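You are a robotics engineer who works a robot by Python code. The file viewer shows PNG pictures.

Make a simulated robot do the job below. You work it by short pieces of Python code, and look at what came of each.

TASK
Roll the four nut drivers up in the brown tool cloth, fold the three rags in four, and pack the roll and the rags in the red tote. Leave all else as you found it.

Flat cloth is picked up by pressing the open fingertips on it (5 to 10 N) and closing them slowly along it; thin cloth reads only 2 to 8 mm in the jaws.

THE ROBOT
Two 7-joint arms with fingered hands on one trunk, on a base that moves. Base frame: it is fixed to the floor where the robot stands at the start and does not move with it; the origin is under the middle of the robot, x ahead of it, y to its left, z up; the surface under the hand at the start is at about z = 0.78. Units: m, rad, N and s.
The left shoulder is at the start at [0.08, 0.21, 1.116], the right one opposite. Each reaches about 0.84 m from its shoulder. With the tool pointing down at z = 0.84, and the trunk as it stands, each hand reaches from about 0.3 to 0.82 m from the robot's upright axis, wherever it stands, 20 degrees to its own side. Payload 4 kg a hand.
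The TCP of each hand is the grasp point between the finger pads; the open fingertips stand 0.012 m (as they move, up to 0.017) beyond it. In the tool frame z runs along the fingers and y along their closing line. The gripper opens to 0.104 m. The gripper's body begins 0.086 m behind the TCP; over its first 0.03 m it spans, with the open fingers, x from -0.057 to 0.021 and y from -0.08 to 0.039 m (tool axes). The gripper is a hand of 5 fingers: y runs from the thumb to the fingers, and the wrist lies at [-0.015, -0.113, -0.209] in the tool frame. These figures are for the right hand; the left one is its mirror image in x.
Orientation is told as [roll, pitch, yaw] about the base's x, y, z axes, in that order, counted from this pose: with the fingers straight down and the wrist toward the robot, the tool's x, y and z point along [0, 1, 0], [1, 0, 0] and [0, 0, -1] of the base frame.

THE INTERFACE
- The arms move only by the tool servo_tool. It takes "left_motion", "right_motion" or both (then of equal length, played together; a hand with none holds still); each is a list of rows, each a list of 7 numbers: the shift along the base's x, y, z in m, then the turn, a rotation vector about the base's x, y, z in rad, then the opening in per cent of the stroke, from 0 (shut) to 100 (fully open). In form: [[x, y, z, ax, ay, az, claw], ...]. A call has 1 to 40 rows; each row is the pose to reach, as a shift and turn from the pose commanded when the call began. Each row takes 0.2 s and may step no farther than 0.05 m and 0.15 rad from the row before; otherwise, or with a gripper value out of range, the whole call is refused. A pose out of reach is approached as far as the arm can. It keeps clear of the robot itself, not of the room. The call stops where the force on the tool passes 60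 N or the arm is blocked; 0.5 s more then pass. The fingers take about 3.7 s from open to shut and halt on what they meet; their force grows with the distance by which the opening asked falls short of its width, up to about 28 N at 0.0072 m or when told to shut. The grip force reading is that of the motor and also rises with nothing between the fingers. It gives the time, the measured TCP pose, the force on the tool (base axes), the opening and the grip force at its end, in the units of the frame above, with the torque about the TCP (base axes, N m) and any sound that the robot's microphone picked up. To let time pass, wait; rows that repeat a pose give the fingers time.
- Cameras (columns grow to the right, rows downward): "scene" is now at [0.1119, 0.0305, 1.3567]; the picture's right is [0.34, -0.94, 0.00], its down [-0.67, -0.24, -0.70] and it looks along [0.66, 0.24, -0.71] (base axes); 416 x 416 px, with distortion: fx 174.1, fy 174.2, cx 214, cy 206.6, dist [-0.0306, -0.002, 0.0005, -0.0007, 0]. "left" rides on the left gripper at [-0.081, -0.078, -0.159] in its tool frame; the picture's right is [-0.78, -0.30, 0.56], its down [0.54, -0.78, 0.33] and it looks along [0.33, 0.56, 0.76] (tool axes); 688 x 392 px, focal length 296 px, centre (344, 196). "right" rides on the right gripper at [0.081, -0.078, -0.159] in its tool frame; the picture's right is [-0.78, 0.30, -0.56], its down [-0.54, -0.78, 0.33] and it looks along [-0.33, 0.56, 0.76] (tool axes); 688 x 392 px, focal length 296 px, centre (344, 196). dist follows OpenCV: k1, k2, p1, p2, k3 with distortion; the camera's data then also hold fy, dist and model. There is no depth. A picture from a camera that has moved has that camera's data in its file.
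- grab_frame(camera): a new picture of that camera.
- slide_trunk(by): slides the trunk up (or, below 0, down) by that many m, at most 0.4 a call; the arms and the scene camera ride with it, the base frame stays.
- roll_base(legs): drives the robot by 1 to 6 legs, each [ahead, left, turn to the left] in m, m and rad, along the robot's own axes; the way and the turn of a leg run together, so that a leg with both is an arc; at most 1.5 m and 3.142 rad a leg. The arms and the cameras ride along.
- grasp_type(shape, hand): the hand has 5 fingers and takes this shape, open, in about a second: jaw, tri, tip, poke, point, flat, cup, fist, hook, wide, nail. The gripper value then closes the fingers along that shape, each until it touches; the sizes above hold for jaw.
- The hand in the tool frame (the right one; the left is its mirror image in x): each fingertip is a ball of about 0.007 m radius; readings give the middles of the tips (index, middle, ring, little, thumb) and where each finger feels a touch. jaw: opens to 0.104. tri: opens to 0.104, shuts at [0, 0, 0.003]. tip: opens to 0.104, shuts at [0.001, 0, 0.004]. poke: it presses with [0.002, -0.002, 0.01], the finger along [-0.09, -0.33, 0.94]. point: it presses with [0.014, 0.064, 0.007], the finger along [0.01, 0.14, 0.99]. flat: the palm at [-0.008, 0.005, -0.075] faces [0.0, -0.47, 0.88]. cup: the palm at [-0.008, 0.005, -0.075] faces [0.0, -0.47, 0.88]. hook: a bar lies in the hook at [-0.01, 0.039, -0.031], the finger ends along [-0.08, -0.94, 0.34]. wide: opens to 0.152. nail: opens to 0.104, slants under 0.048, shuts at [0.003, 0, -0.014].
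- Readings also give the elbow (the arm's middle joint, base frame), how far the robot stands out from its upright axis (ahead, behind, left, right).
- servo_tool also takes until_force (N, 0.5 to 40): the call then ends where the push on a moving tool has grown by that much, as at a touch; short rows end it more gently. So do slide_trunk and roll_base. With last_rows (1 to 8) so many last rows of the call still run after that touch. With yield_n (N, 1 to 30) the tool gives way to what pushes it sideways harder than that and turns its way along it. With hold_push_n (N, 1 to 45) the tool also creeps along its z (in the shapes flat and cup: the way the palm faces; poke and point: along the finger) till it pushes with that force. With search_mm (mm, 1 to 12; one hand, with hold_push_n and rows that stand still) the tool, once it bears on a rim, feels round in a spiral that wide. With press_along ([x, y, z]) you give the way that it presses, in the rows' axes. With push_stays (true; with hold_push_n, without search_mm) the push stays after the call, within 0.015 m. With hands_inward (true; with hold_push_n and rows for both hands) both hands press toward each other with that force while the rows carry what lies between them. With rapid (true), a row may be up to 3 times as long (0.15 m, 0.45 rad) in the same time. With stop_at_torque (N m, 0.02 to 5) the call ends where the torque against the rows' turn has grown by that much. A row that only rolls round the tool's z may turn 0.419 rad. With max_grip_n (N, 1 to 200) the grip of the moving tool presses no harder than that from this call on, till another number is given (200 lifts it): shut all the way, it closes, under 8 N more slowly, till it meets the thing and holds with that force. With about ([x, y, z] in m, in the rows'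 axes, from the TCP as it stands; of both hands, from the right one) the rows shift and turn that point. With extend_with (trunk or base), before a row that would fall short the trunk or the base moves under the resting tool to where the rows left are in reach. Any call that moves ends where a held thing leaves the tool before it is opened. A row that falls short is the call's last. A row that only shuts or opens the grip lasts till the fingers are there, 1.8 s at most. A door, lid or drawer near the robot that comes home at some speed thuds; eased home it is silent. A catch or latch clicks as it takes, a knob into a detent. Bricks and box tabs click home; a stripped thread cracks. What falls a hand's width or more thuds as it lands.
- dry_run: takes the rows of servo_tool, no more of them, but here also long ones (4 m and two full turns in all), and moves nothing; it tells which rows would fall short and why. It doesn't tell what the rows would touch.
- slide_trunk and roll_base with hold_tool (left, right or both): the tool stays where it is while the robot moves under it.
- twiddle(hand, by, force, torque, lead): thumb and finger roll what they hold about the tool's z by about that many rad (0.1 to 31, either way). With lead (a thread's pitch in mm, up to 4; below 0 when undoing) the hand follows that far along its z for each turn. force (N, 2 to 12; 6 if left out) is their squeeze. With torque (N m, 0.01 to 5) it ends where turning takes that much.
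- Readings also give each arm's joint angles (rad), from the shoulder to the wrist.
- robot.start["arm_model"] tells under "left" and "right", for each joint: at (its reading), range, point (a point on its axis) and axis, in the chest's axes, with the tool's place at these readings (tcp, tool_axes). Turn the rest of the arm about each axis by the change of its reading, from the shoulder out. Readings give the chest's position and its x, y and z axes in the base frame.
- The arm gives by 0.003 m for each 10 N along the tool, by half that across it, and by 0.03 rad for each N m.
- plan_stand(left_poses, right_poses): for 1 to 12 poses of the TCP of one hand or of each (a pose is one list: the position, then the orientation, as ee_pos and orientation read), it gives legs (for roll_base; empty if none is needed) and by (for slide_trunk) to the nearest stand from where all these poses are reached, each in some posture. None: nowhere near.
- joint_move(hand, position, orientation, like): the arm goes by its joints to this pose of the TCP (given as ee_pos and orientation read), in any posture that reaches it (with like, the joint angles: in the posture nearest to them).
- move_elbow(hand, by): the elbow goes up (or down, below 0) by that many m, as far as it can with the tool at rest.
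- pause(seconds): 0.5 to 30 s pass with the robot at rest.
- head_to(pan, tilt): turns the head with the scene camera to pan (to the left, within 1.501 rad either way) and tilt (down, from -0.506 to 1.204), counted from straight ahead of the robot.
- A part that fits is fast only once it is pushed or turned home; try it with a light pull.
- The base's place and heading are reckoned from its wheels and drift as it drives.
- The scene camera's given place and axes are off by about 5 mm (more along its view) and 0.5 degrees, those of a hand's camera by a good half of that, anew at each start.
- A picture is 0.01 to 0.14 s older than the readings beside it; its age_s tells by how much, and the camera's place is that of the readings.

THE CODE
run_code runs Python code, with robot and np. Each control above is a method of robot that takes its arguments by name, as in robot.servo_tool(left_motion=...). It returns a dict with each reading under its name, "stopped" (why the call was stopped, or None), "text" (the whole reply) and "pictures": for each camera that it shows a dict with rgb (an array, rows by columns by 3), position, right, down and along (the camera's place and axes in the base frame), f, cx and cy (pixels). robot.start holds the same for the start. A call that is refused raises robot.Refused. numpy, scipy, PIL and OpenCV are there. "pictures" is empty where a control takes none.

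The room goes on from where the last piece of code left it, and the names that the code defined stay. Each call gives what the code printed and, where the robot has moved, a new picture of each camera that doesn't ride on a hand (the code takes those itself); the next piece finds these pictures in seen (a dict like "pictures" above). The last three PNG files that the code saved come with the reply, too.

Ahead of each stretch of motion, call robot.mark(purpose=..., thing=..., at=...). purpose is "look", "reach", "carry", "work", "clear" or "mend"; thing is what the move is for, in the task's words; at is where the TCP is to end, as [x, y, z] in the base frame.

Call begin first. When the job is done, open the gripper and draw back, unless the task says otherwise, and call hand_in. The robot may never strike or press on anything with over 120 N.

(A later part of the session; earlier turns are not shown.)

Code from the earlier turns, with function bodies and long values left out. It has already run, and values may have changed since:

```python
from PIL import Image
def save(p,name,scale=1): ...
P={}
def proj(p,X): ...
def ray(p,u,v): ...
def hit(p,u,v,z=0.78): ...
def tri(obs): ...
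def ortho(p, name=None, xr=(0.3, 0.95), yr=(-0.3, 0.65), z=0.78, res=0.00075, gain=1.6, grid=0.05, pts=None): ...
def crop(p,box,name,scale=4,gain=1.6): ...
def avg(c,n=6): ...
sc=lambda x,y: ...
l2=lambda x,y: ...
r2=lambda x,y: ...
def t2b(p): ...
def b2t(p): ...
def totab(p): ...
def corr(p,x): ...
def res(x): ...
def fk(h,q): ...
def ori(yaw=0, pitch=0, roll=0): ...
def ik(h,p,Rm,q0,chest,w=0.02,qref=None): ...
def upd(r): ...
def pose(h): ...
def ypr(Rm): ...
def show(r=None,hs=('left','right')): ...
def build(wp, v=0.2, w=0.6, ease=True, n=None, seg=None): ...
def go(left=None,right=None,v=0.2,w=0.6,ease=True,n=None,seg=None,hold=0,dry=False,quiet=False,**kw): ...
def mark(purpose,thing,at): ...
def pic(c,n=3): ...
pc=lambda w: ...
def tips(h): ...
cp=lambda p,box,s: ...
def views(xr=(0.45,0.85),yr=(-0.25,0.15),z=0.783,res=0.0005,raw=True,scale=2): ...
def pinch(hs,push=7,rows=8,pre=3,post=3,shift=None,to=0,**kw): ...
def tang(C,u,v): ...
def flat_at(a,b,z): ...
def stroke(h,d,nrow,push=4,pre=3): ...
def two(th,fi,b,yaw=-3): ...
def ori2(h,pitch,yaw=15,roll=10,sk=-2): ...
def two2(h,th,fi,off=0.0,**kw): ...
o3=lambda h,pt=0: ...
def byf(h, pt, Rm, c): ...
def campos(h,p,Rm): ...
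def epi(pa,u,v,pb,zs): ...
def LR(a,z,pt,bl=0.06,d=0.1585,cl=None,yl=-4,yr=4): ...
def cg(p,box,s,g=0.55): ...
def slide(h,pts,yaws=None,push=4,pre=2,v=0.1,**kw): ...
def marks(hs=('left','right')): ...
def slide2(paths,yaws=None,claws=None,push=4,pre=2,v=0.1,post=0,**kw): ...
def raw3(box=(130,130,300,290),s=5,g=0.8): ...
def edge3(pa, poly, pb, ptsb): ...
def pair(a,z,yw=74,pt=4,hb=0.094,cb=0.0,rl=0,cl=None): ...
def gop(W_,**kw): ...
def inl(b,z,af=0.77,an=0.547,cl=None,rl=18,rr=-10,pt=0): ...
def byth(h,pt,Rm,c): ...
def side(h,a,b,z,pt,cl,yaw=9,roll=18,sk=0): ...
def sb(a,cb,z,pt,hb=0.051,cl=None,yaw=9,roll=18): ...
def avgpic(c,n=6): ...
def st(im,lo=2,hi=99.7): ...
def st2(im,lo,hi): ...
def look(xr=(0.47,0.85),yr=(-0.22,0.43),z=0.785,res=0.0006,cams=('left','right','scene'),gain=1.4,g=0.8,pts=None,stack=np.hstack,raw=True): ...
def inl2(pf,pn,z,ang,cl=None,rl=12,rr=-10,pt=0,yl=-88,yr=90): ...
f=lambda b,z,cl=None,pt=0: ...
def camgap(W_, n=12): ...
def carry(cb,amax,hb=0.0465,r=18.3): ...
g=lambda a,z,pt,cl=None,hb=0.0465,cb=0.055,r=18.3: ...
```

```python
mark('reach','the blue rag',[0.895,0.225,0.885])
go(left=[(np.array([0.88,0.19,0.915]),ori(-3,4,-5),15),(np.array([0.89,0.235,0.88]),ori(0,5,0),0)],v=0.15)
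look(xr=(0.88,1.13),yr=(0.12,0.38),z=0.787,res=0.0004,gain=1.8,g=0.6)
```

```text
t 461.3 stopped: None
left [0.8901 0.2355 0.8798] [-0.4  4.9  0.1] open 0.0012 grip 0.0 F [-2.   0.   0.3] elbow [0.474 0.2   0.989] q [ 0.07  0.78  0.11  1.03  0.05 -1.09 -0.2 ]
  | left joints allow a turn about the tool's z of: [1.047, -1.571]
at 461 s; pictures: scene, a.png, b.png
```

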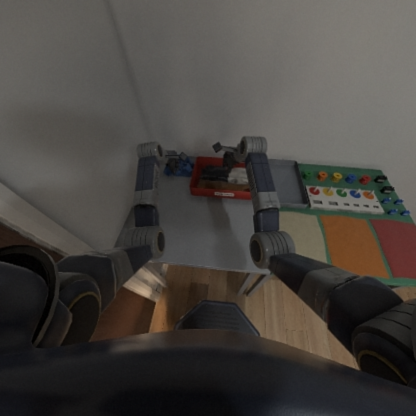

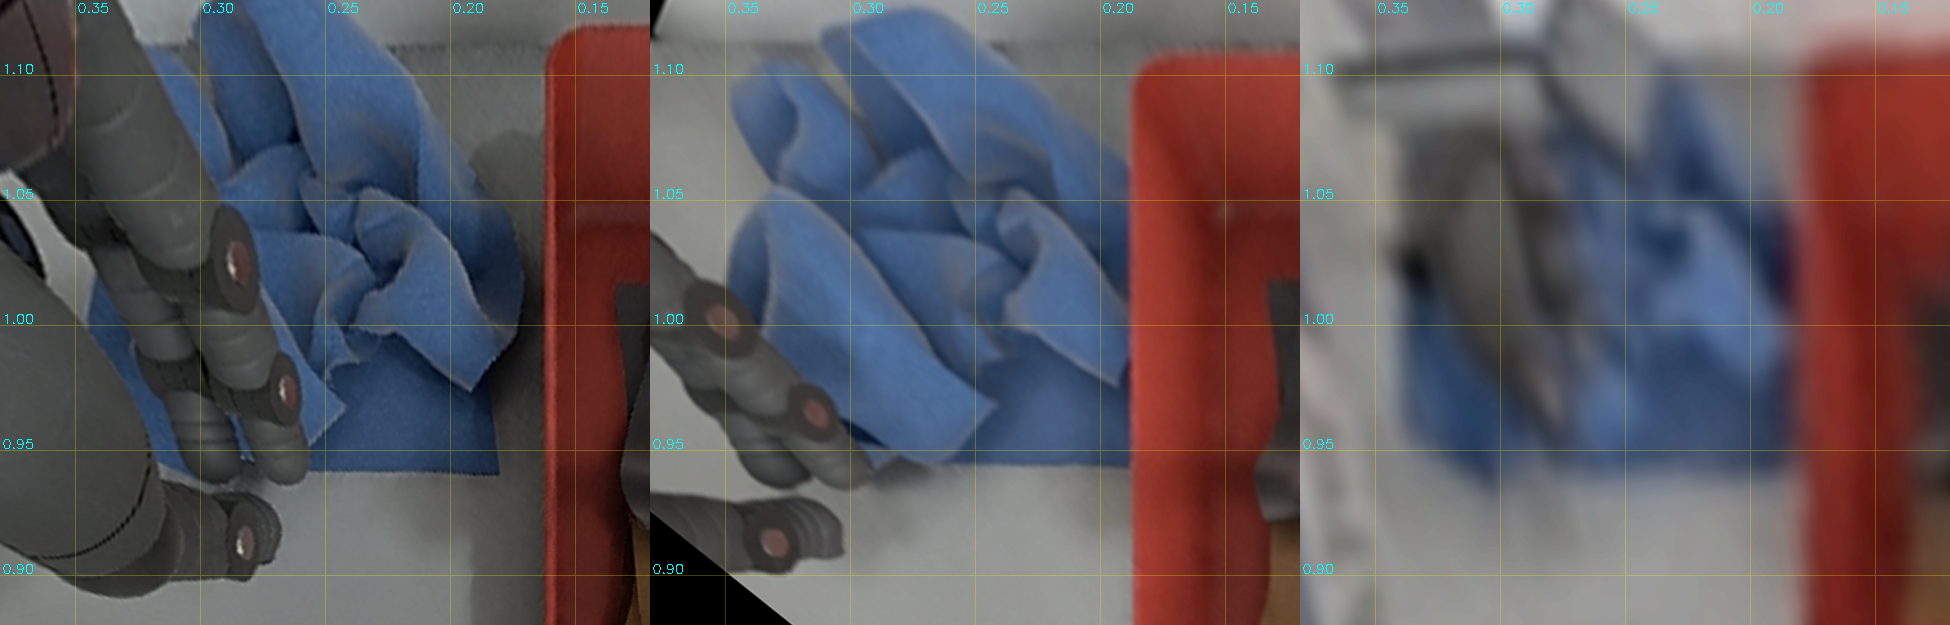

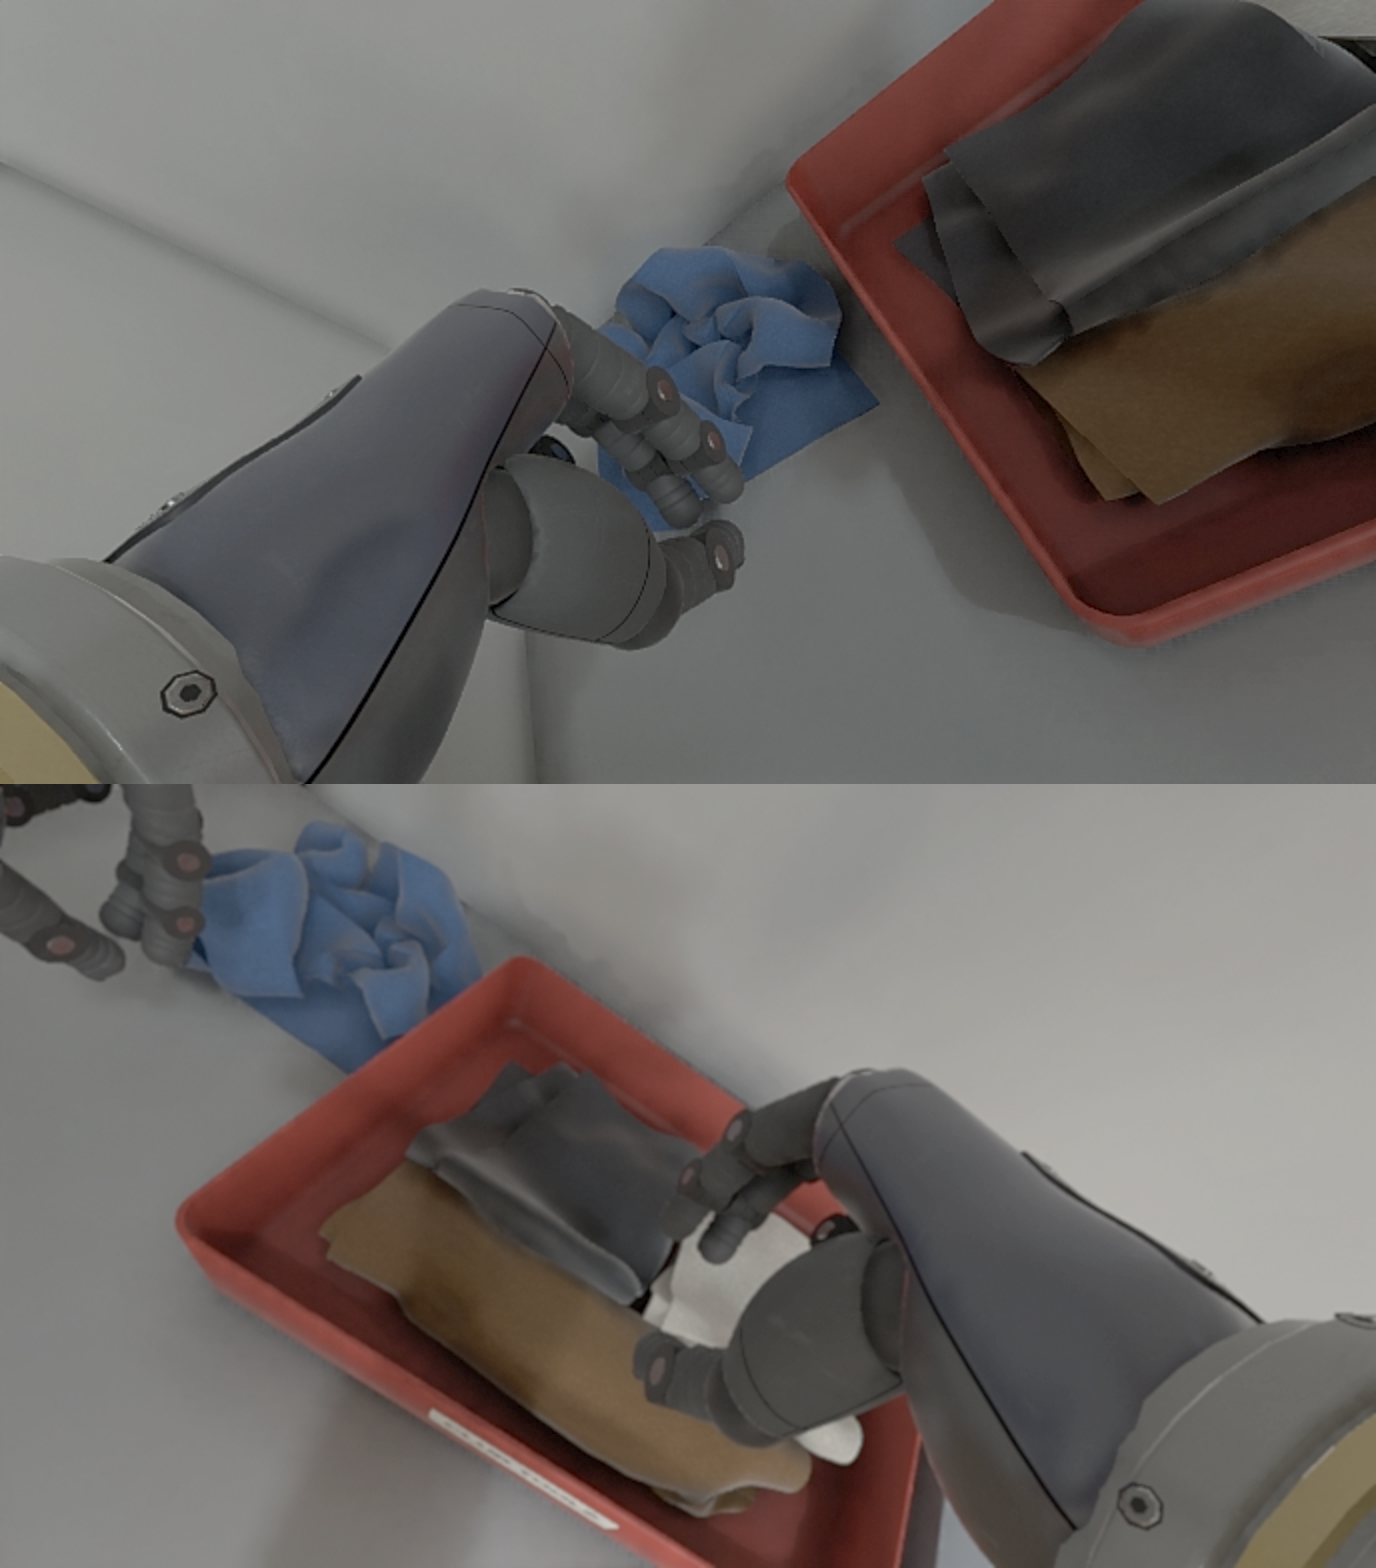

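```python
print(tri([(P['left'],830/2,367/2),(P['right'],383/2,(1040-784)/2)]))
print(tri([(P['left'],753/2,427/2),(P['right'],303/2,(997-784)/2)]))
print(tri([(P['left'],742/2,377/2),(P['right'],355/2,(970-784)/2)]))
print(hit(P['left'],879/2,404/2,0.783),hit(P['left'],748/2,481/2,0.783))
Image.fromarray(np.hstack([cg(P['left'],(290,110,450,275),6,0.6),cg(P['right'],(85,5,245,170),6,0.6)])).save('a.png')
```

```text
(array([0.9739, 0.1922, 0.7864]), [array([-0.8, -1. ]), array([-0.6,  0.9])])
(array([0.9698, 0.2426, 0.7836]), [array([-0.4, -0.5]), array([-0.3,  0.5])])
(array([1.0024, 0.2371, 0.7866]), [array([-1.7, -1.9]), array([-1. ,  2.1])])
[0.942  0.1812 0.783 ] [0.9433 0.2561 0.783 ]
at 461 s; pictures: a.png
```

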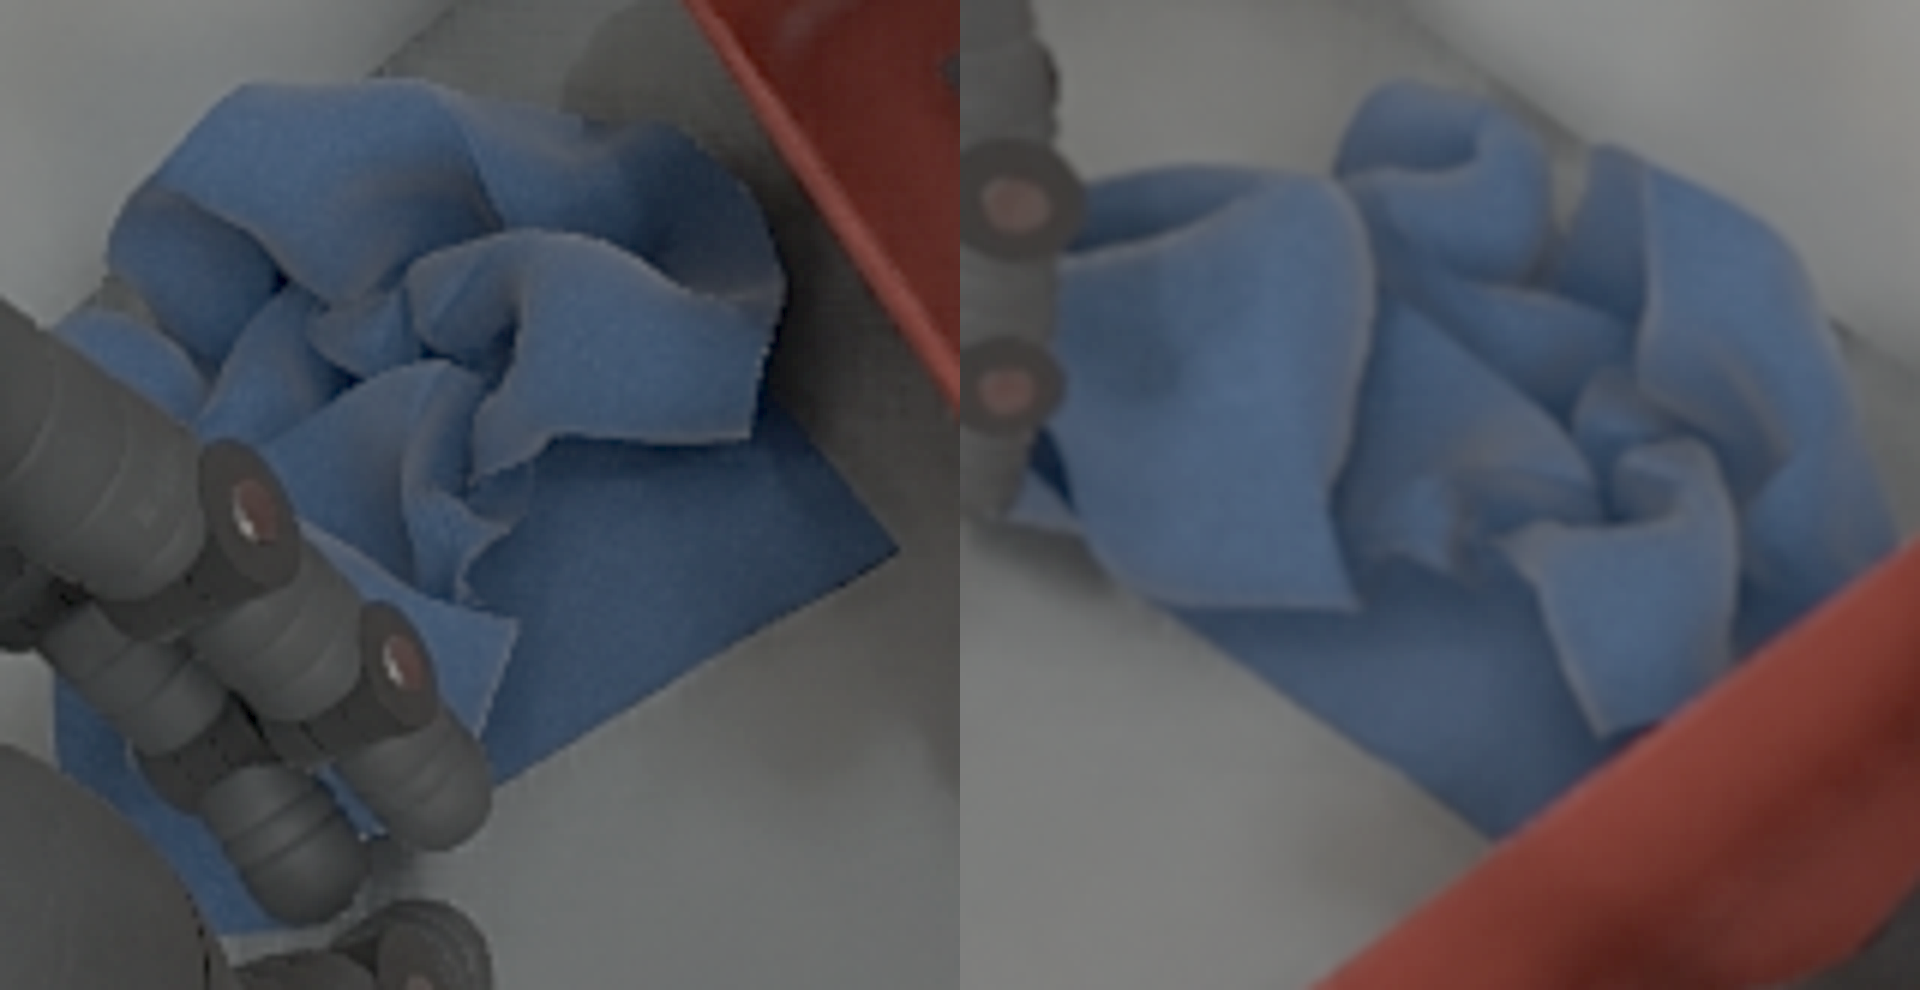

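```python
mark('reach','the blue rag',[0.954,0.208,0.795])
L=[(np.array([0.935,0.213,0.835]),ori(0,5,0),0),(np.array([0.954,0.208,0.7955]),ori(0,5,0),0)]
R=[(np.array([0.78,-0.07,0.935]),ori(42,3,5),15),(np.array([0.68,-0.11,0.93]),ori(70,2,0),10)]
r=go(left=L,right=R,v=0.15,w=0.7,dry=True)
if 'every row' in r['text']:
    go(left=L,right=R,v=0.15,w=0.7)
    pic('left',4);Image.fromarray(cg(P['left'],(200,100,500,350),4,0.6)).save('a.png')
    print(tips('left').round(3))
```

```text
9 rows; every row is in reach
left fingertips at the last pose, as now bent (base frame): [[0.894, 0.401, 0.791], [0.89, 0.419, 0.792], [0.87, 0.431, 0.85], [0.866, 0.442, 0.857], [0.876, 0.406, 0.792]]
right fingertips at the last pose, as now bent (base frame): [[0.682, 0.063, 0.927], [0.7, 0.061, 0.927], [0.711, 0.028, 0.986], [0.722, 0.024, 0.992], [0.685, 0.017, 0.926]]
t 463.6 stopped: None
left [0.9555 0.2074 0.7954] [0.1 5.2 0.1] open 0.0 grip 15.4 F [-1.5  0.3  1.3] elbow [0.525 0.198 1.047] q [ 0.05  1.04  0.09  0.29  0.01 -0.6  -0.13]
right [ 0.68   -0.1104  0.9308] [70.2  2.4 -0.4] open 0.0104 grip 0.0 F [ 1.4  0.8 -0.1] elbow [ 0.414 -0.208  0.949] q [-0.15  0.55  0.2   1.65  0.57 -1.88 -0.99]
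  | left joints allow a turn about the tool's z of: [0.175, -0.524]
  | right joints allow a turn about the tool's z of: [4.363, -2.618]
[[0.958 0.198 0.792]
 [0.959 0.216 0.792]
 [0.944 0.232 0.855]
 [0.942 0.243 0.862]
 [0.95  0.207 0.791]]
at 464 s; pictures: scene, a.png
```

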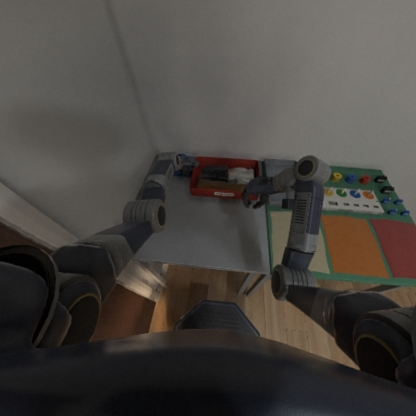

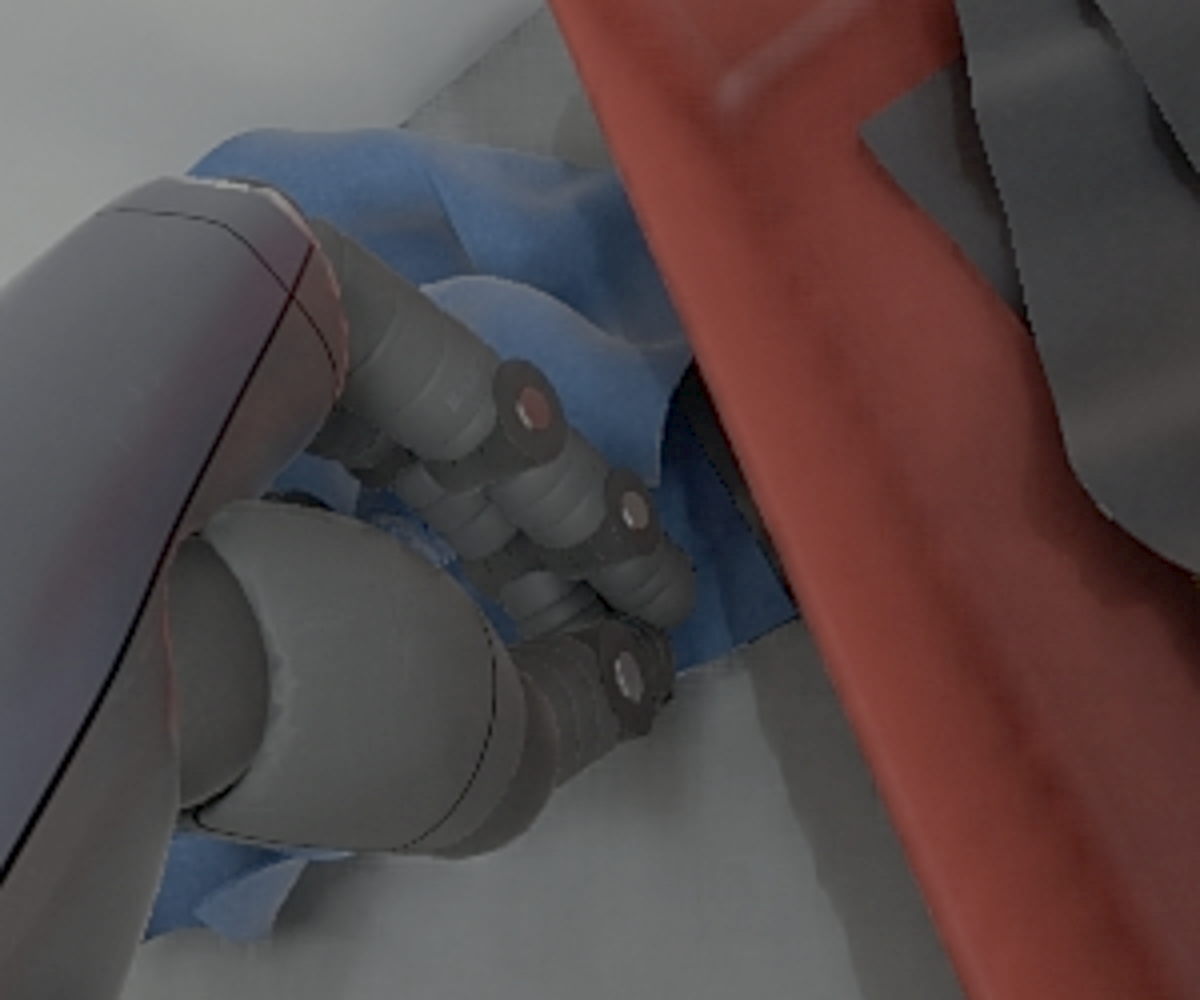

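```python
mark('work','the blue rag',[0.66,0.22,0.793])
slide('left',[(0.88,0.228),(0.79,0.24)],yaws=[0,0],push=5,pre=5,v=0.09)
look(xr=(0.74,1.13),yr=(0.1,0.43),z=0.787,res=0.00055,gain=1.8,g=0.6)
```

```text
t 467.2 stopped: None
left [0.7915 0.2392 0.7932] [0.1 5.8 0.1] open 0.0 grip 15.1 F [ 1.8 -0.4  8. ] elbow [0.367 0.193 0.93 ] q [ 0.09  0.37  0.12  1.34  0.12 -0.98 -0.24]
  | left joints allow a turn about the tool's z of: [1.745, -2.269]
at 467 s; pictures: scene, a.png, b.png
```

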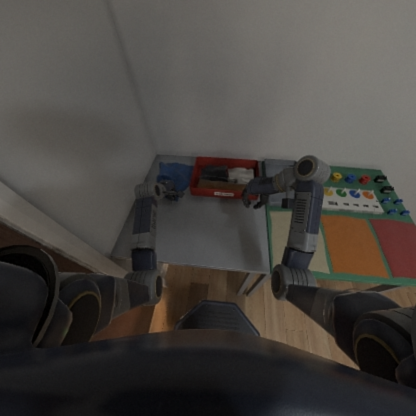

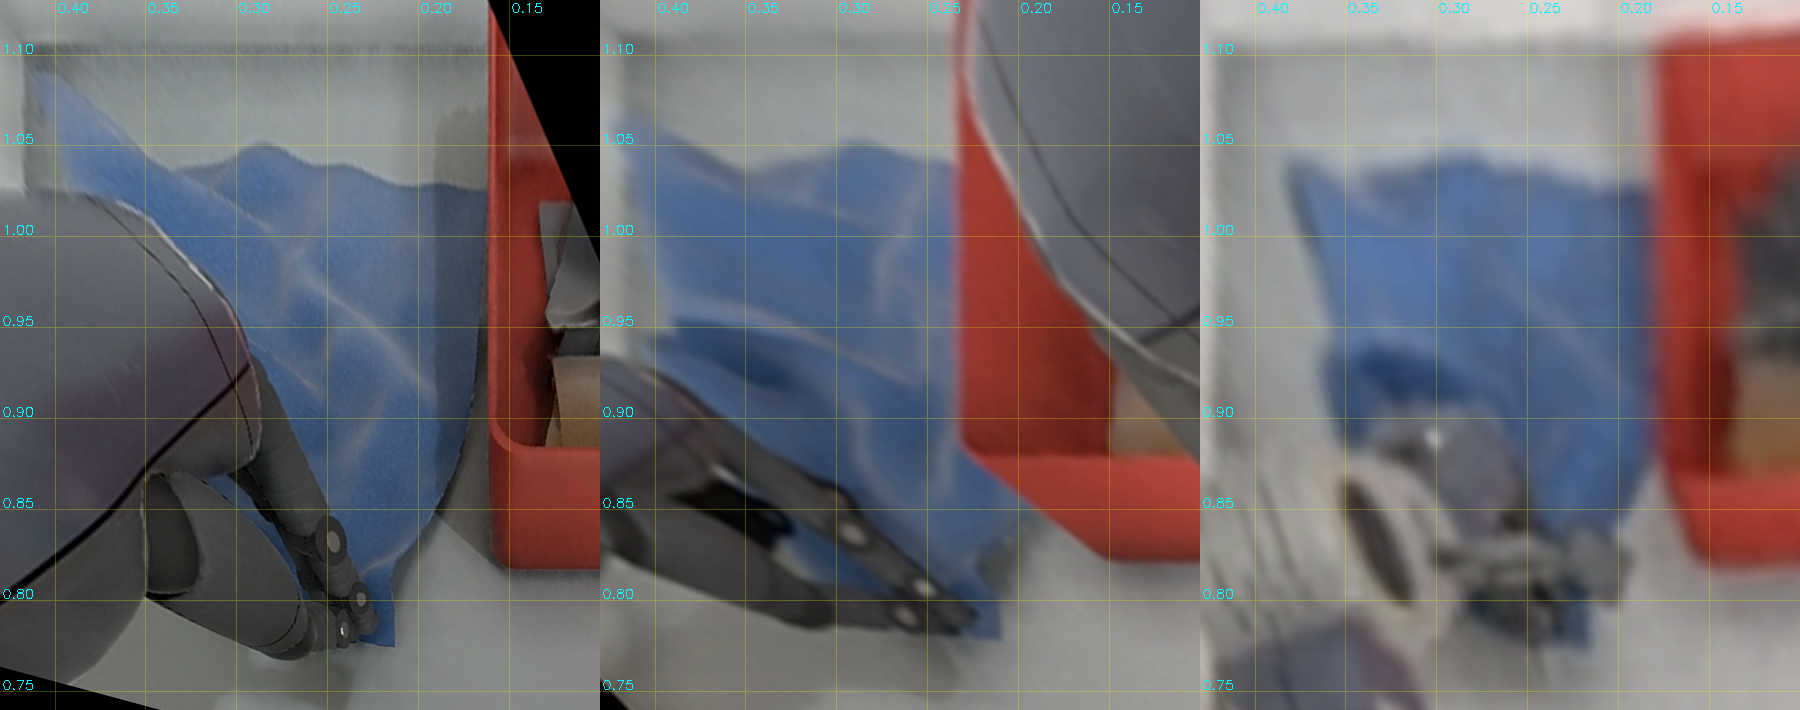

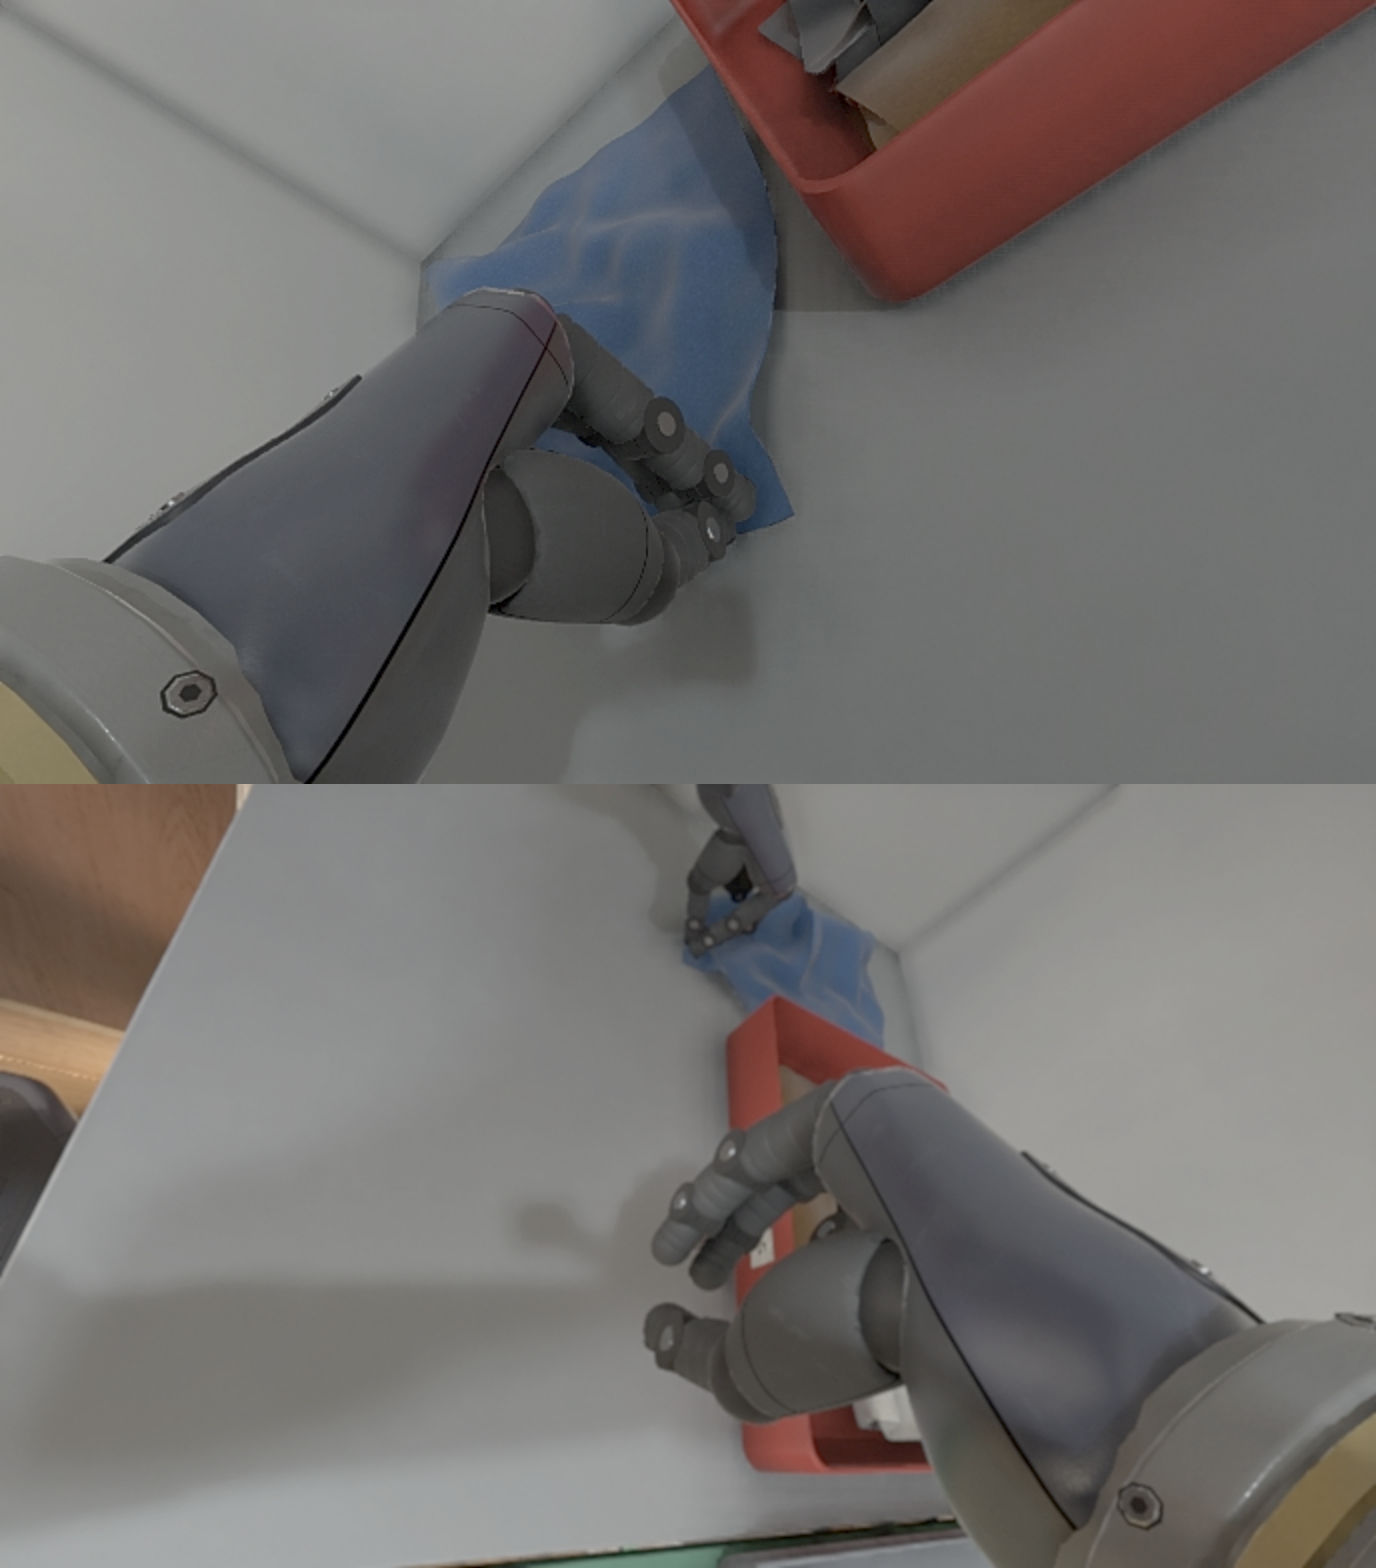

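```python
mark('work','the blue rag',[0.55,-0.02,0.793])
slide('left',[(0.70,0.238),(0.622,0.172),(0.565,0.055),(0.548,-0.02)],yaws=[-2,-8,-20,-27],push=5,pre=1,v=0.1)
look(xr=(0.45,0.87),yr=(-0.1,0.35),z=0.786,res=0.0007,gain=1.8,g=0.6)
```

```text
t 472.2 stopped: None
left [ 0.5457 -0.0188  0.7927] [-26.7   5.2   0. ] open 0.0 grip 14.9 F [-0.1  2.   5.7] elbow [0.184 0.211 0.931] q [-0.16 -0.26 -0.44  1.95 -0.2  -0.97  0.13]
  | left joints allow a turn about the tool's z of: [4.189, -1.396]
at 472 s; pictures: scene, a.png, b.png
```

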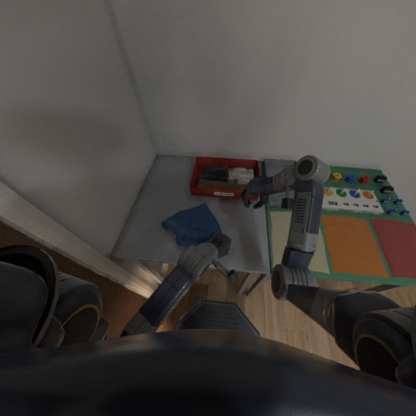

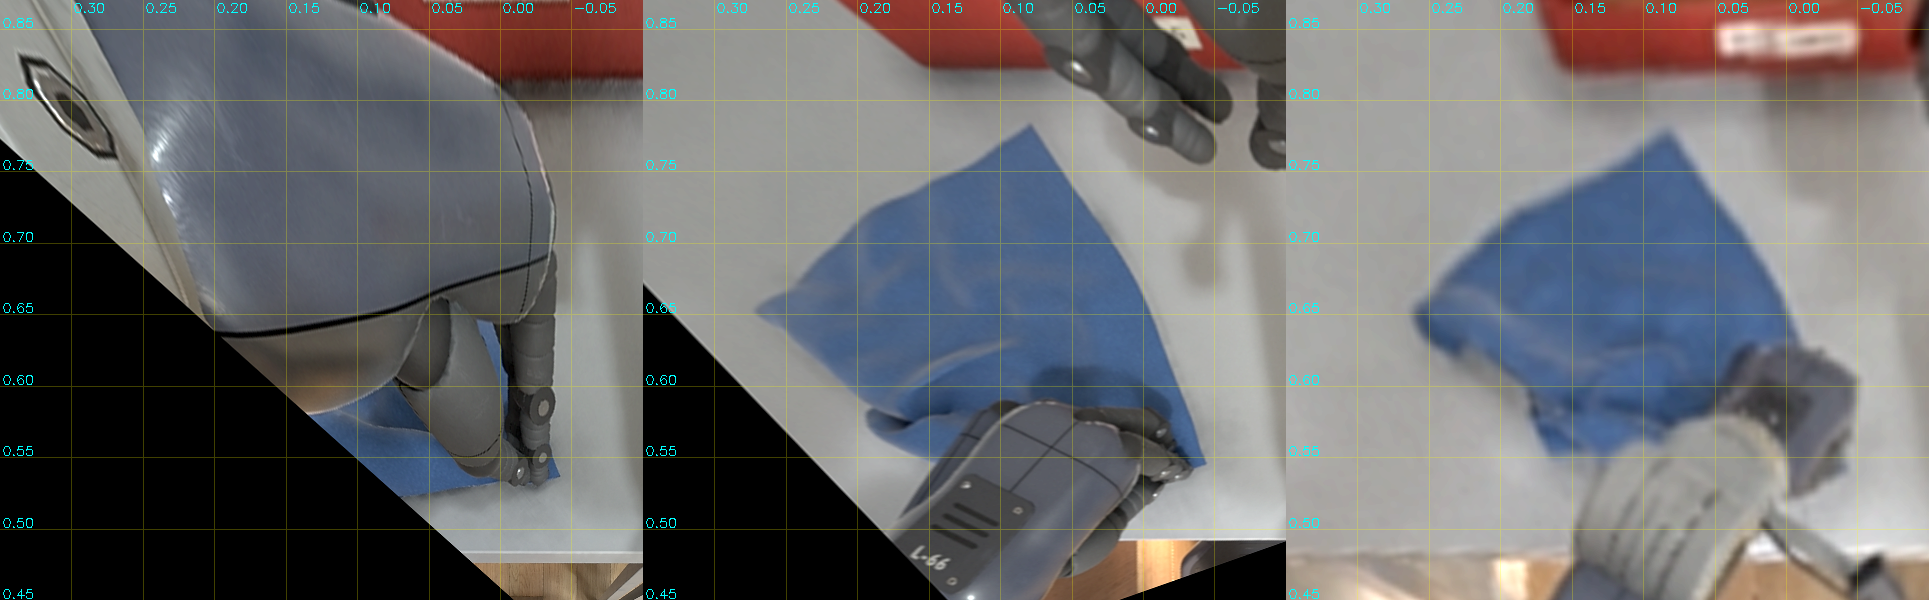

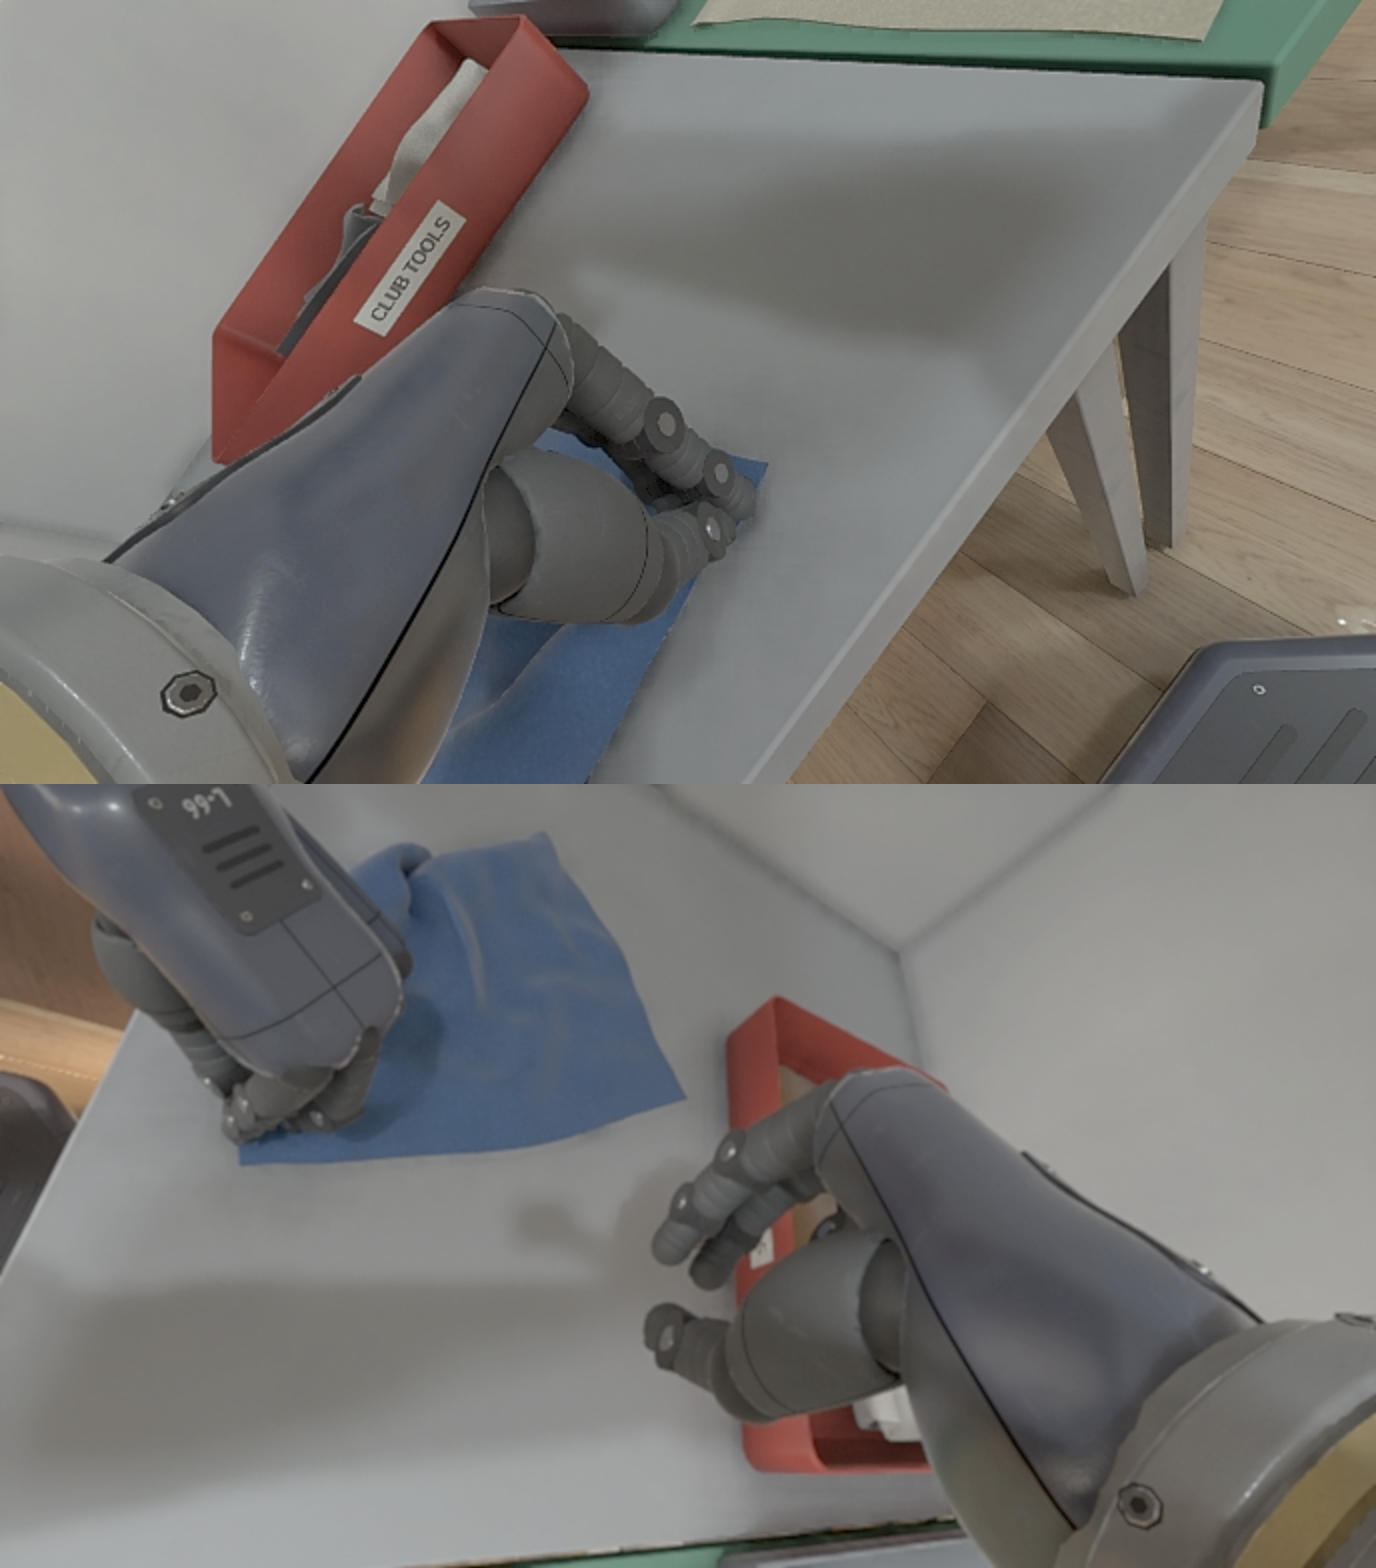

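```python
mark('reach','the blue rag',[0.53,0.17,0.87])
p0,_=pose('left');p1,_=pose('right')
L=[(p0+[0.0,0.001,0.025],None,3),(np.array([0.535,0.08,0.87]),ori(-30,3,0),6),(np.array([0.525,0.215,0.88]),ori(-35,2,0),8)]
R=[(p1+[0.005,0.01,0],None,10),(np.array([0.72,-0.03,0.905]),ori(55,4,-3),8),(np.array([0.755,0.065,0.86]),ori(38,5,-5),4)]
r=go(left=L,right=R,seg=[0.35,0.7,0.9],dry=True)
if 'every row' in r['text']:
    go(left=L,right=R,seg=[0.35,0.7,0.9])
    look(xr=(0.45,0.85),yr=(-0.1,0.33),z=0.785,res=0.00066,gain=1.8,g=0.6)
```

```text
11 rows; every row is in reach
left fingertips at the last pose, as now bent (base frame): [[0.461, 0.313, 0.875], [0.469, 0.33, 0.875], [0.469, 0.349, 0.943], [0.472, 0.36, 0.948], [0.462, 0.324, 0.876]]
right fingertips at the last pose, as now bent (base frame): [[0.725, 0.242, 0.856], [0.738, 0.231, 0.857], [0.731, 0.206, 0.917], [0.739, 0.197, 0.924], [0.715, 0.217, 0.855]]
t 475.5 stopped: None
left [0.5247 0.2147 0.8785] [-34.9   2.1  -0.2] open 0.0072 grip 0.1 F [-0.1 -0.8 -0.4] elbow [0.214 0.167 0.923] q [ 0.21 -0.16  0.37  2.22  0.69 -1.72 -0.94]
right [0.7562 0.0647 0.8596] [38.1  4.9 -5.2] open 0.0061 grip 0.0 F [-0.2  1.7  0.4] elbow [ 0.403 -0.152  0.955] q [-0.57  0.59  0.06  1.27  0.   -1.12 -0.18]
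  | left joints allow a turn about the tool's z of: [0.349, -1.92]
  | right joints allow a turn about the tool's z of: [1.92, -1.571]
at 476 s; pictures: scene, a.png, b.png
```

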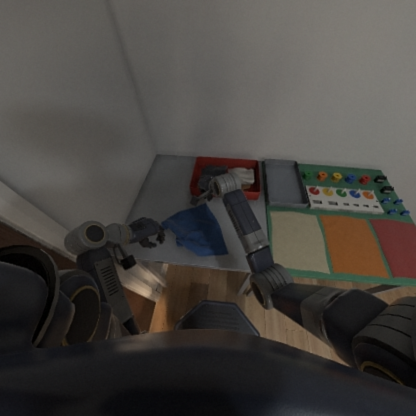

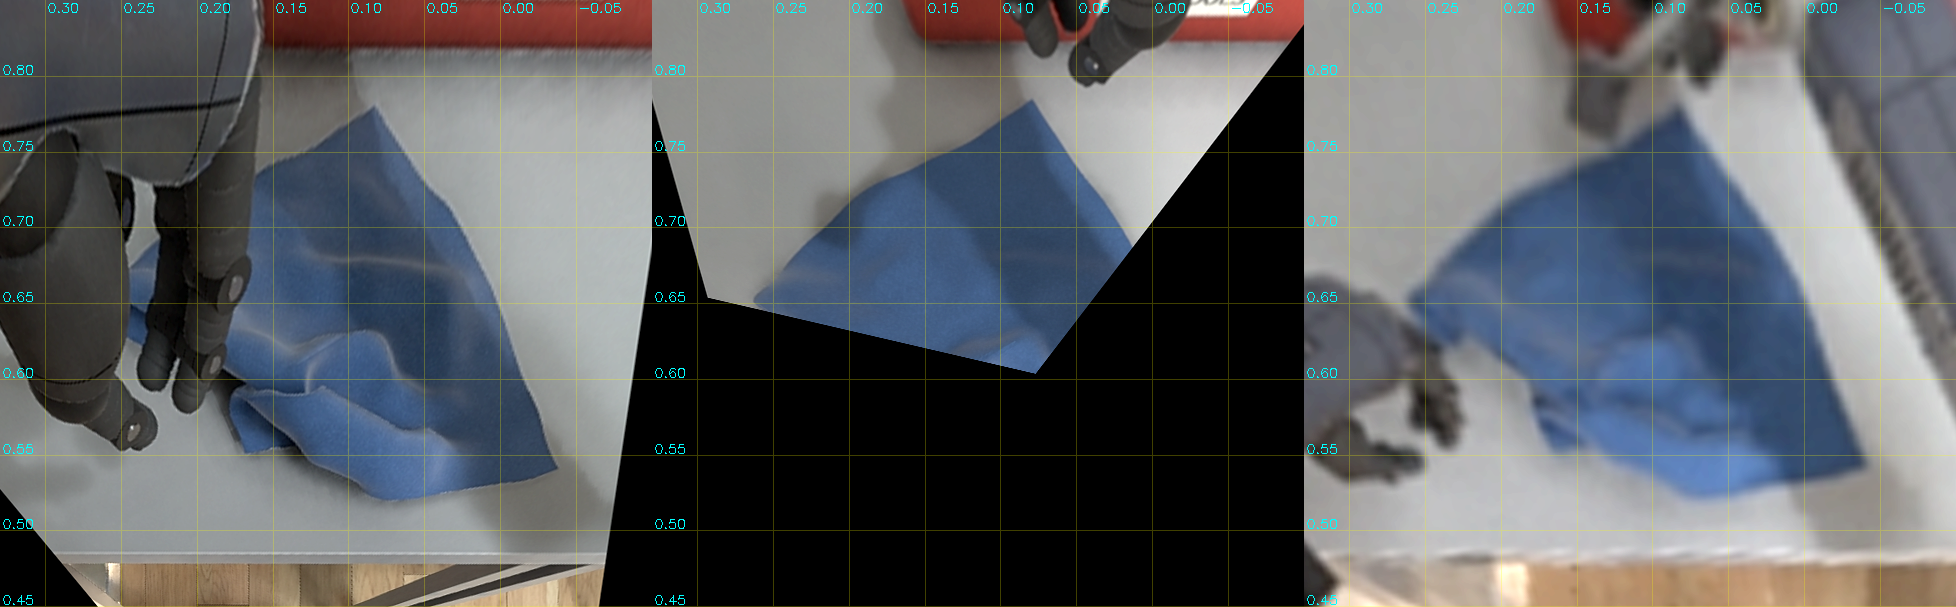

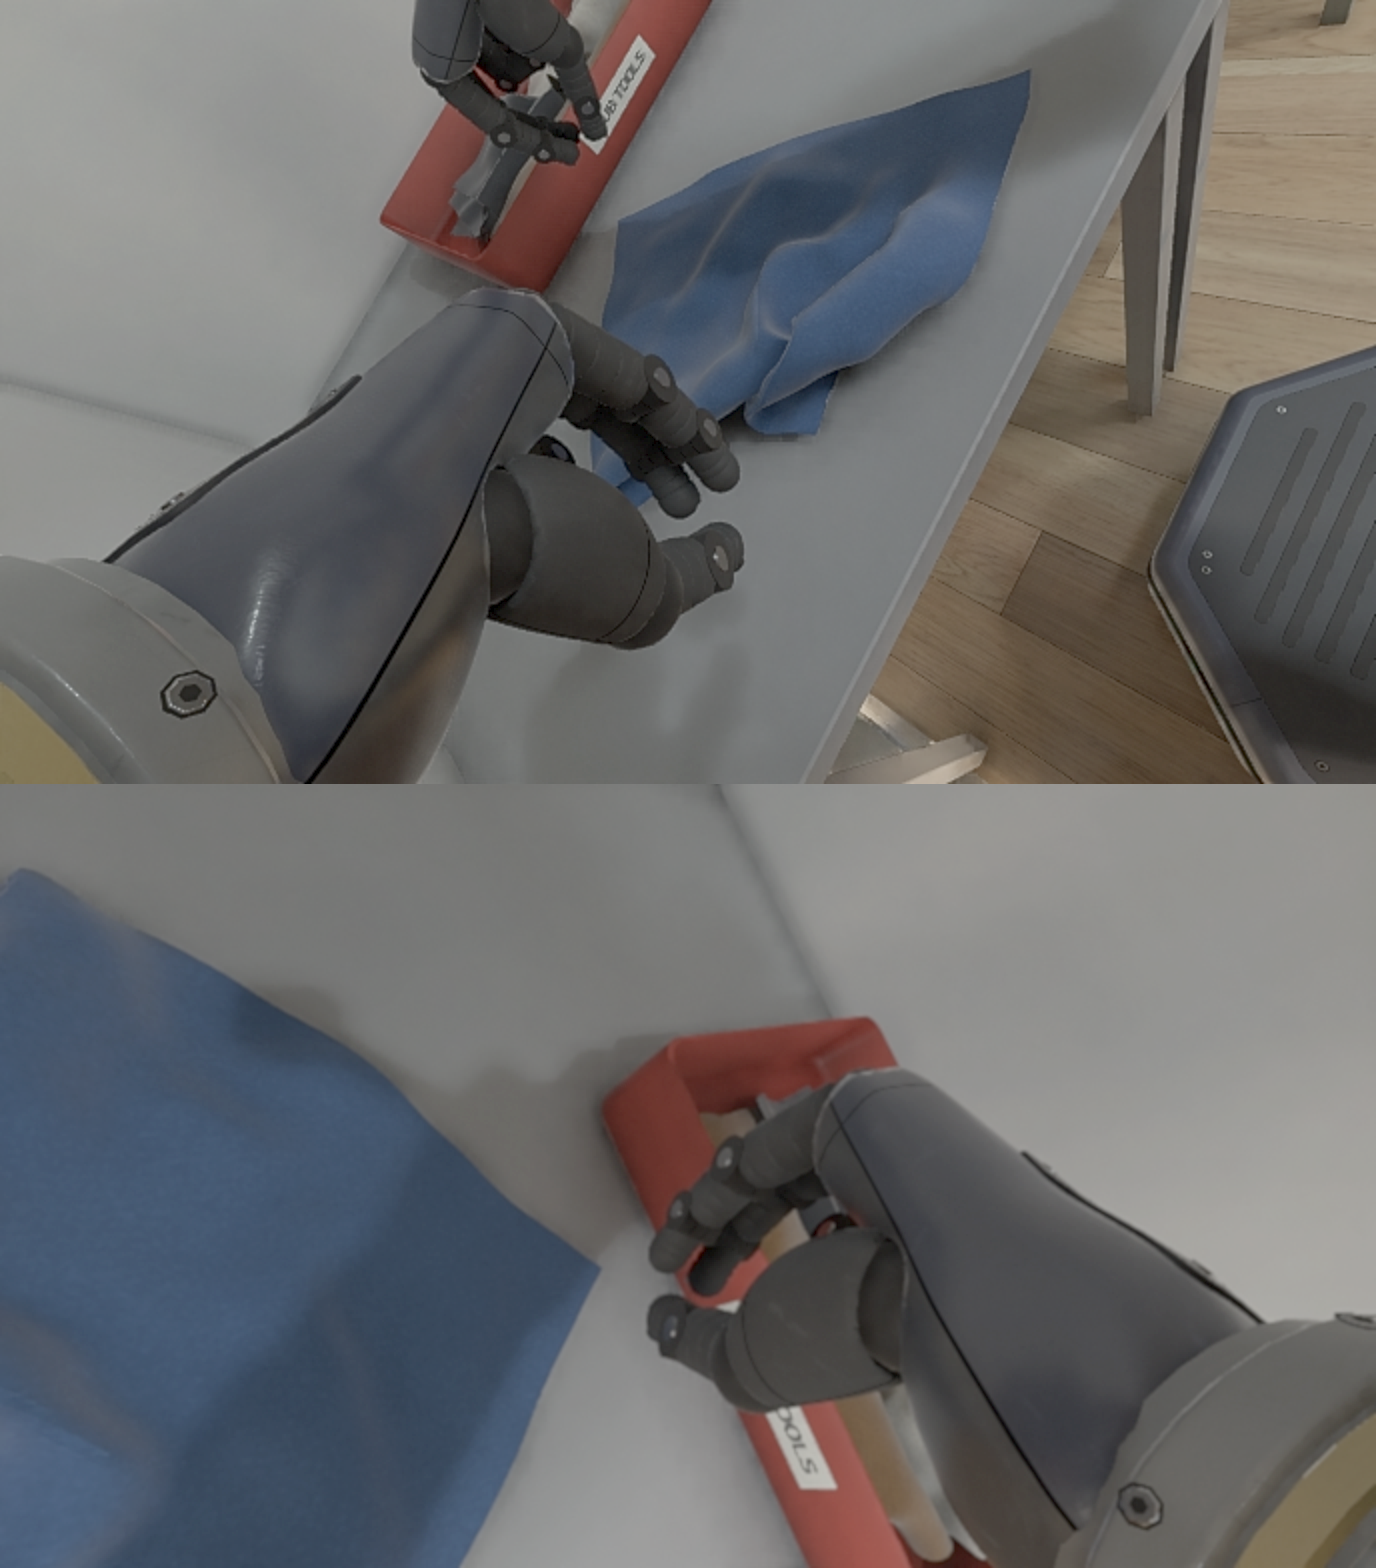

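```python
pic('left',10);pic('scene',10)
Image.fromarray(st2(cg(P['left'],(285,85,505,270),7,1.0),5,130)).save('a.png')
Image.fromarray(st2(cg(P['scene'],(155,195,235,262),16,1.0),5,120)).save('b.png')
```

```text
at 476 s; pictures: a.png, b.png
```

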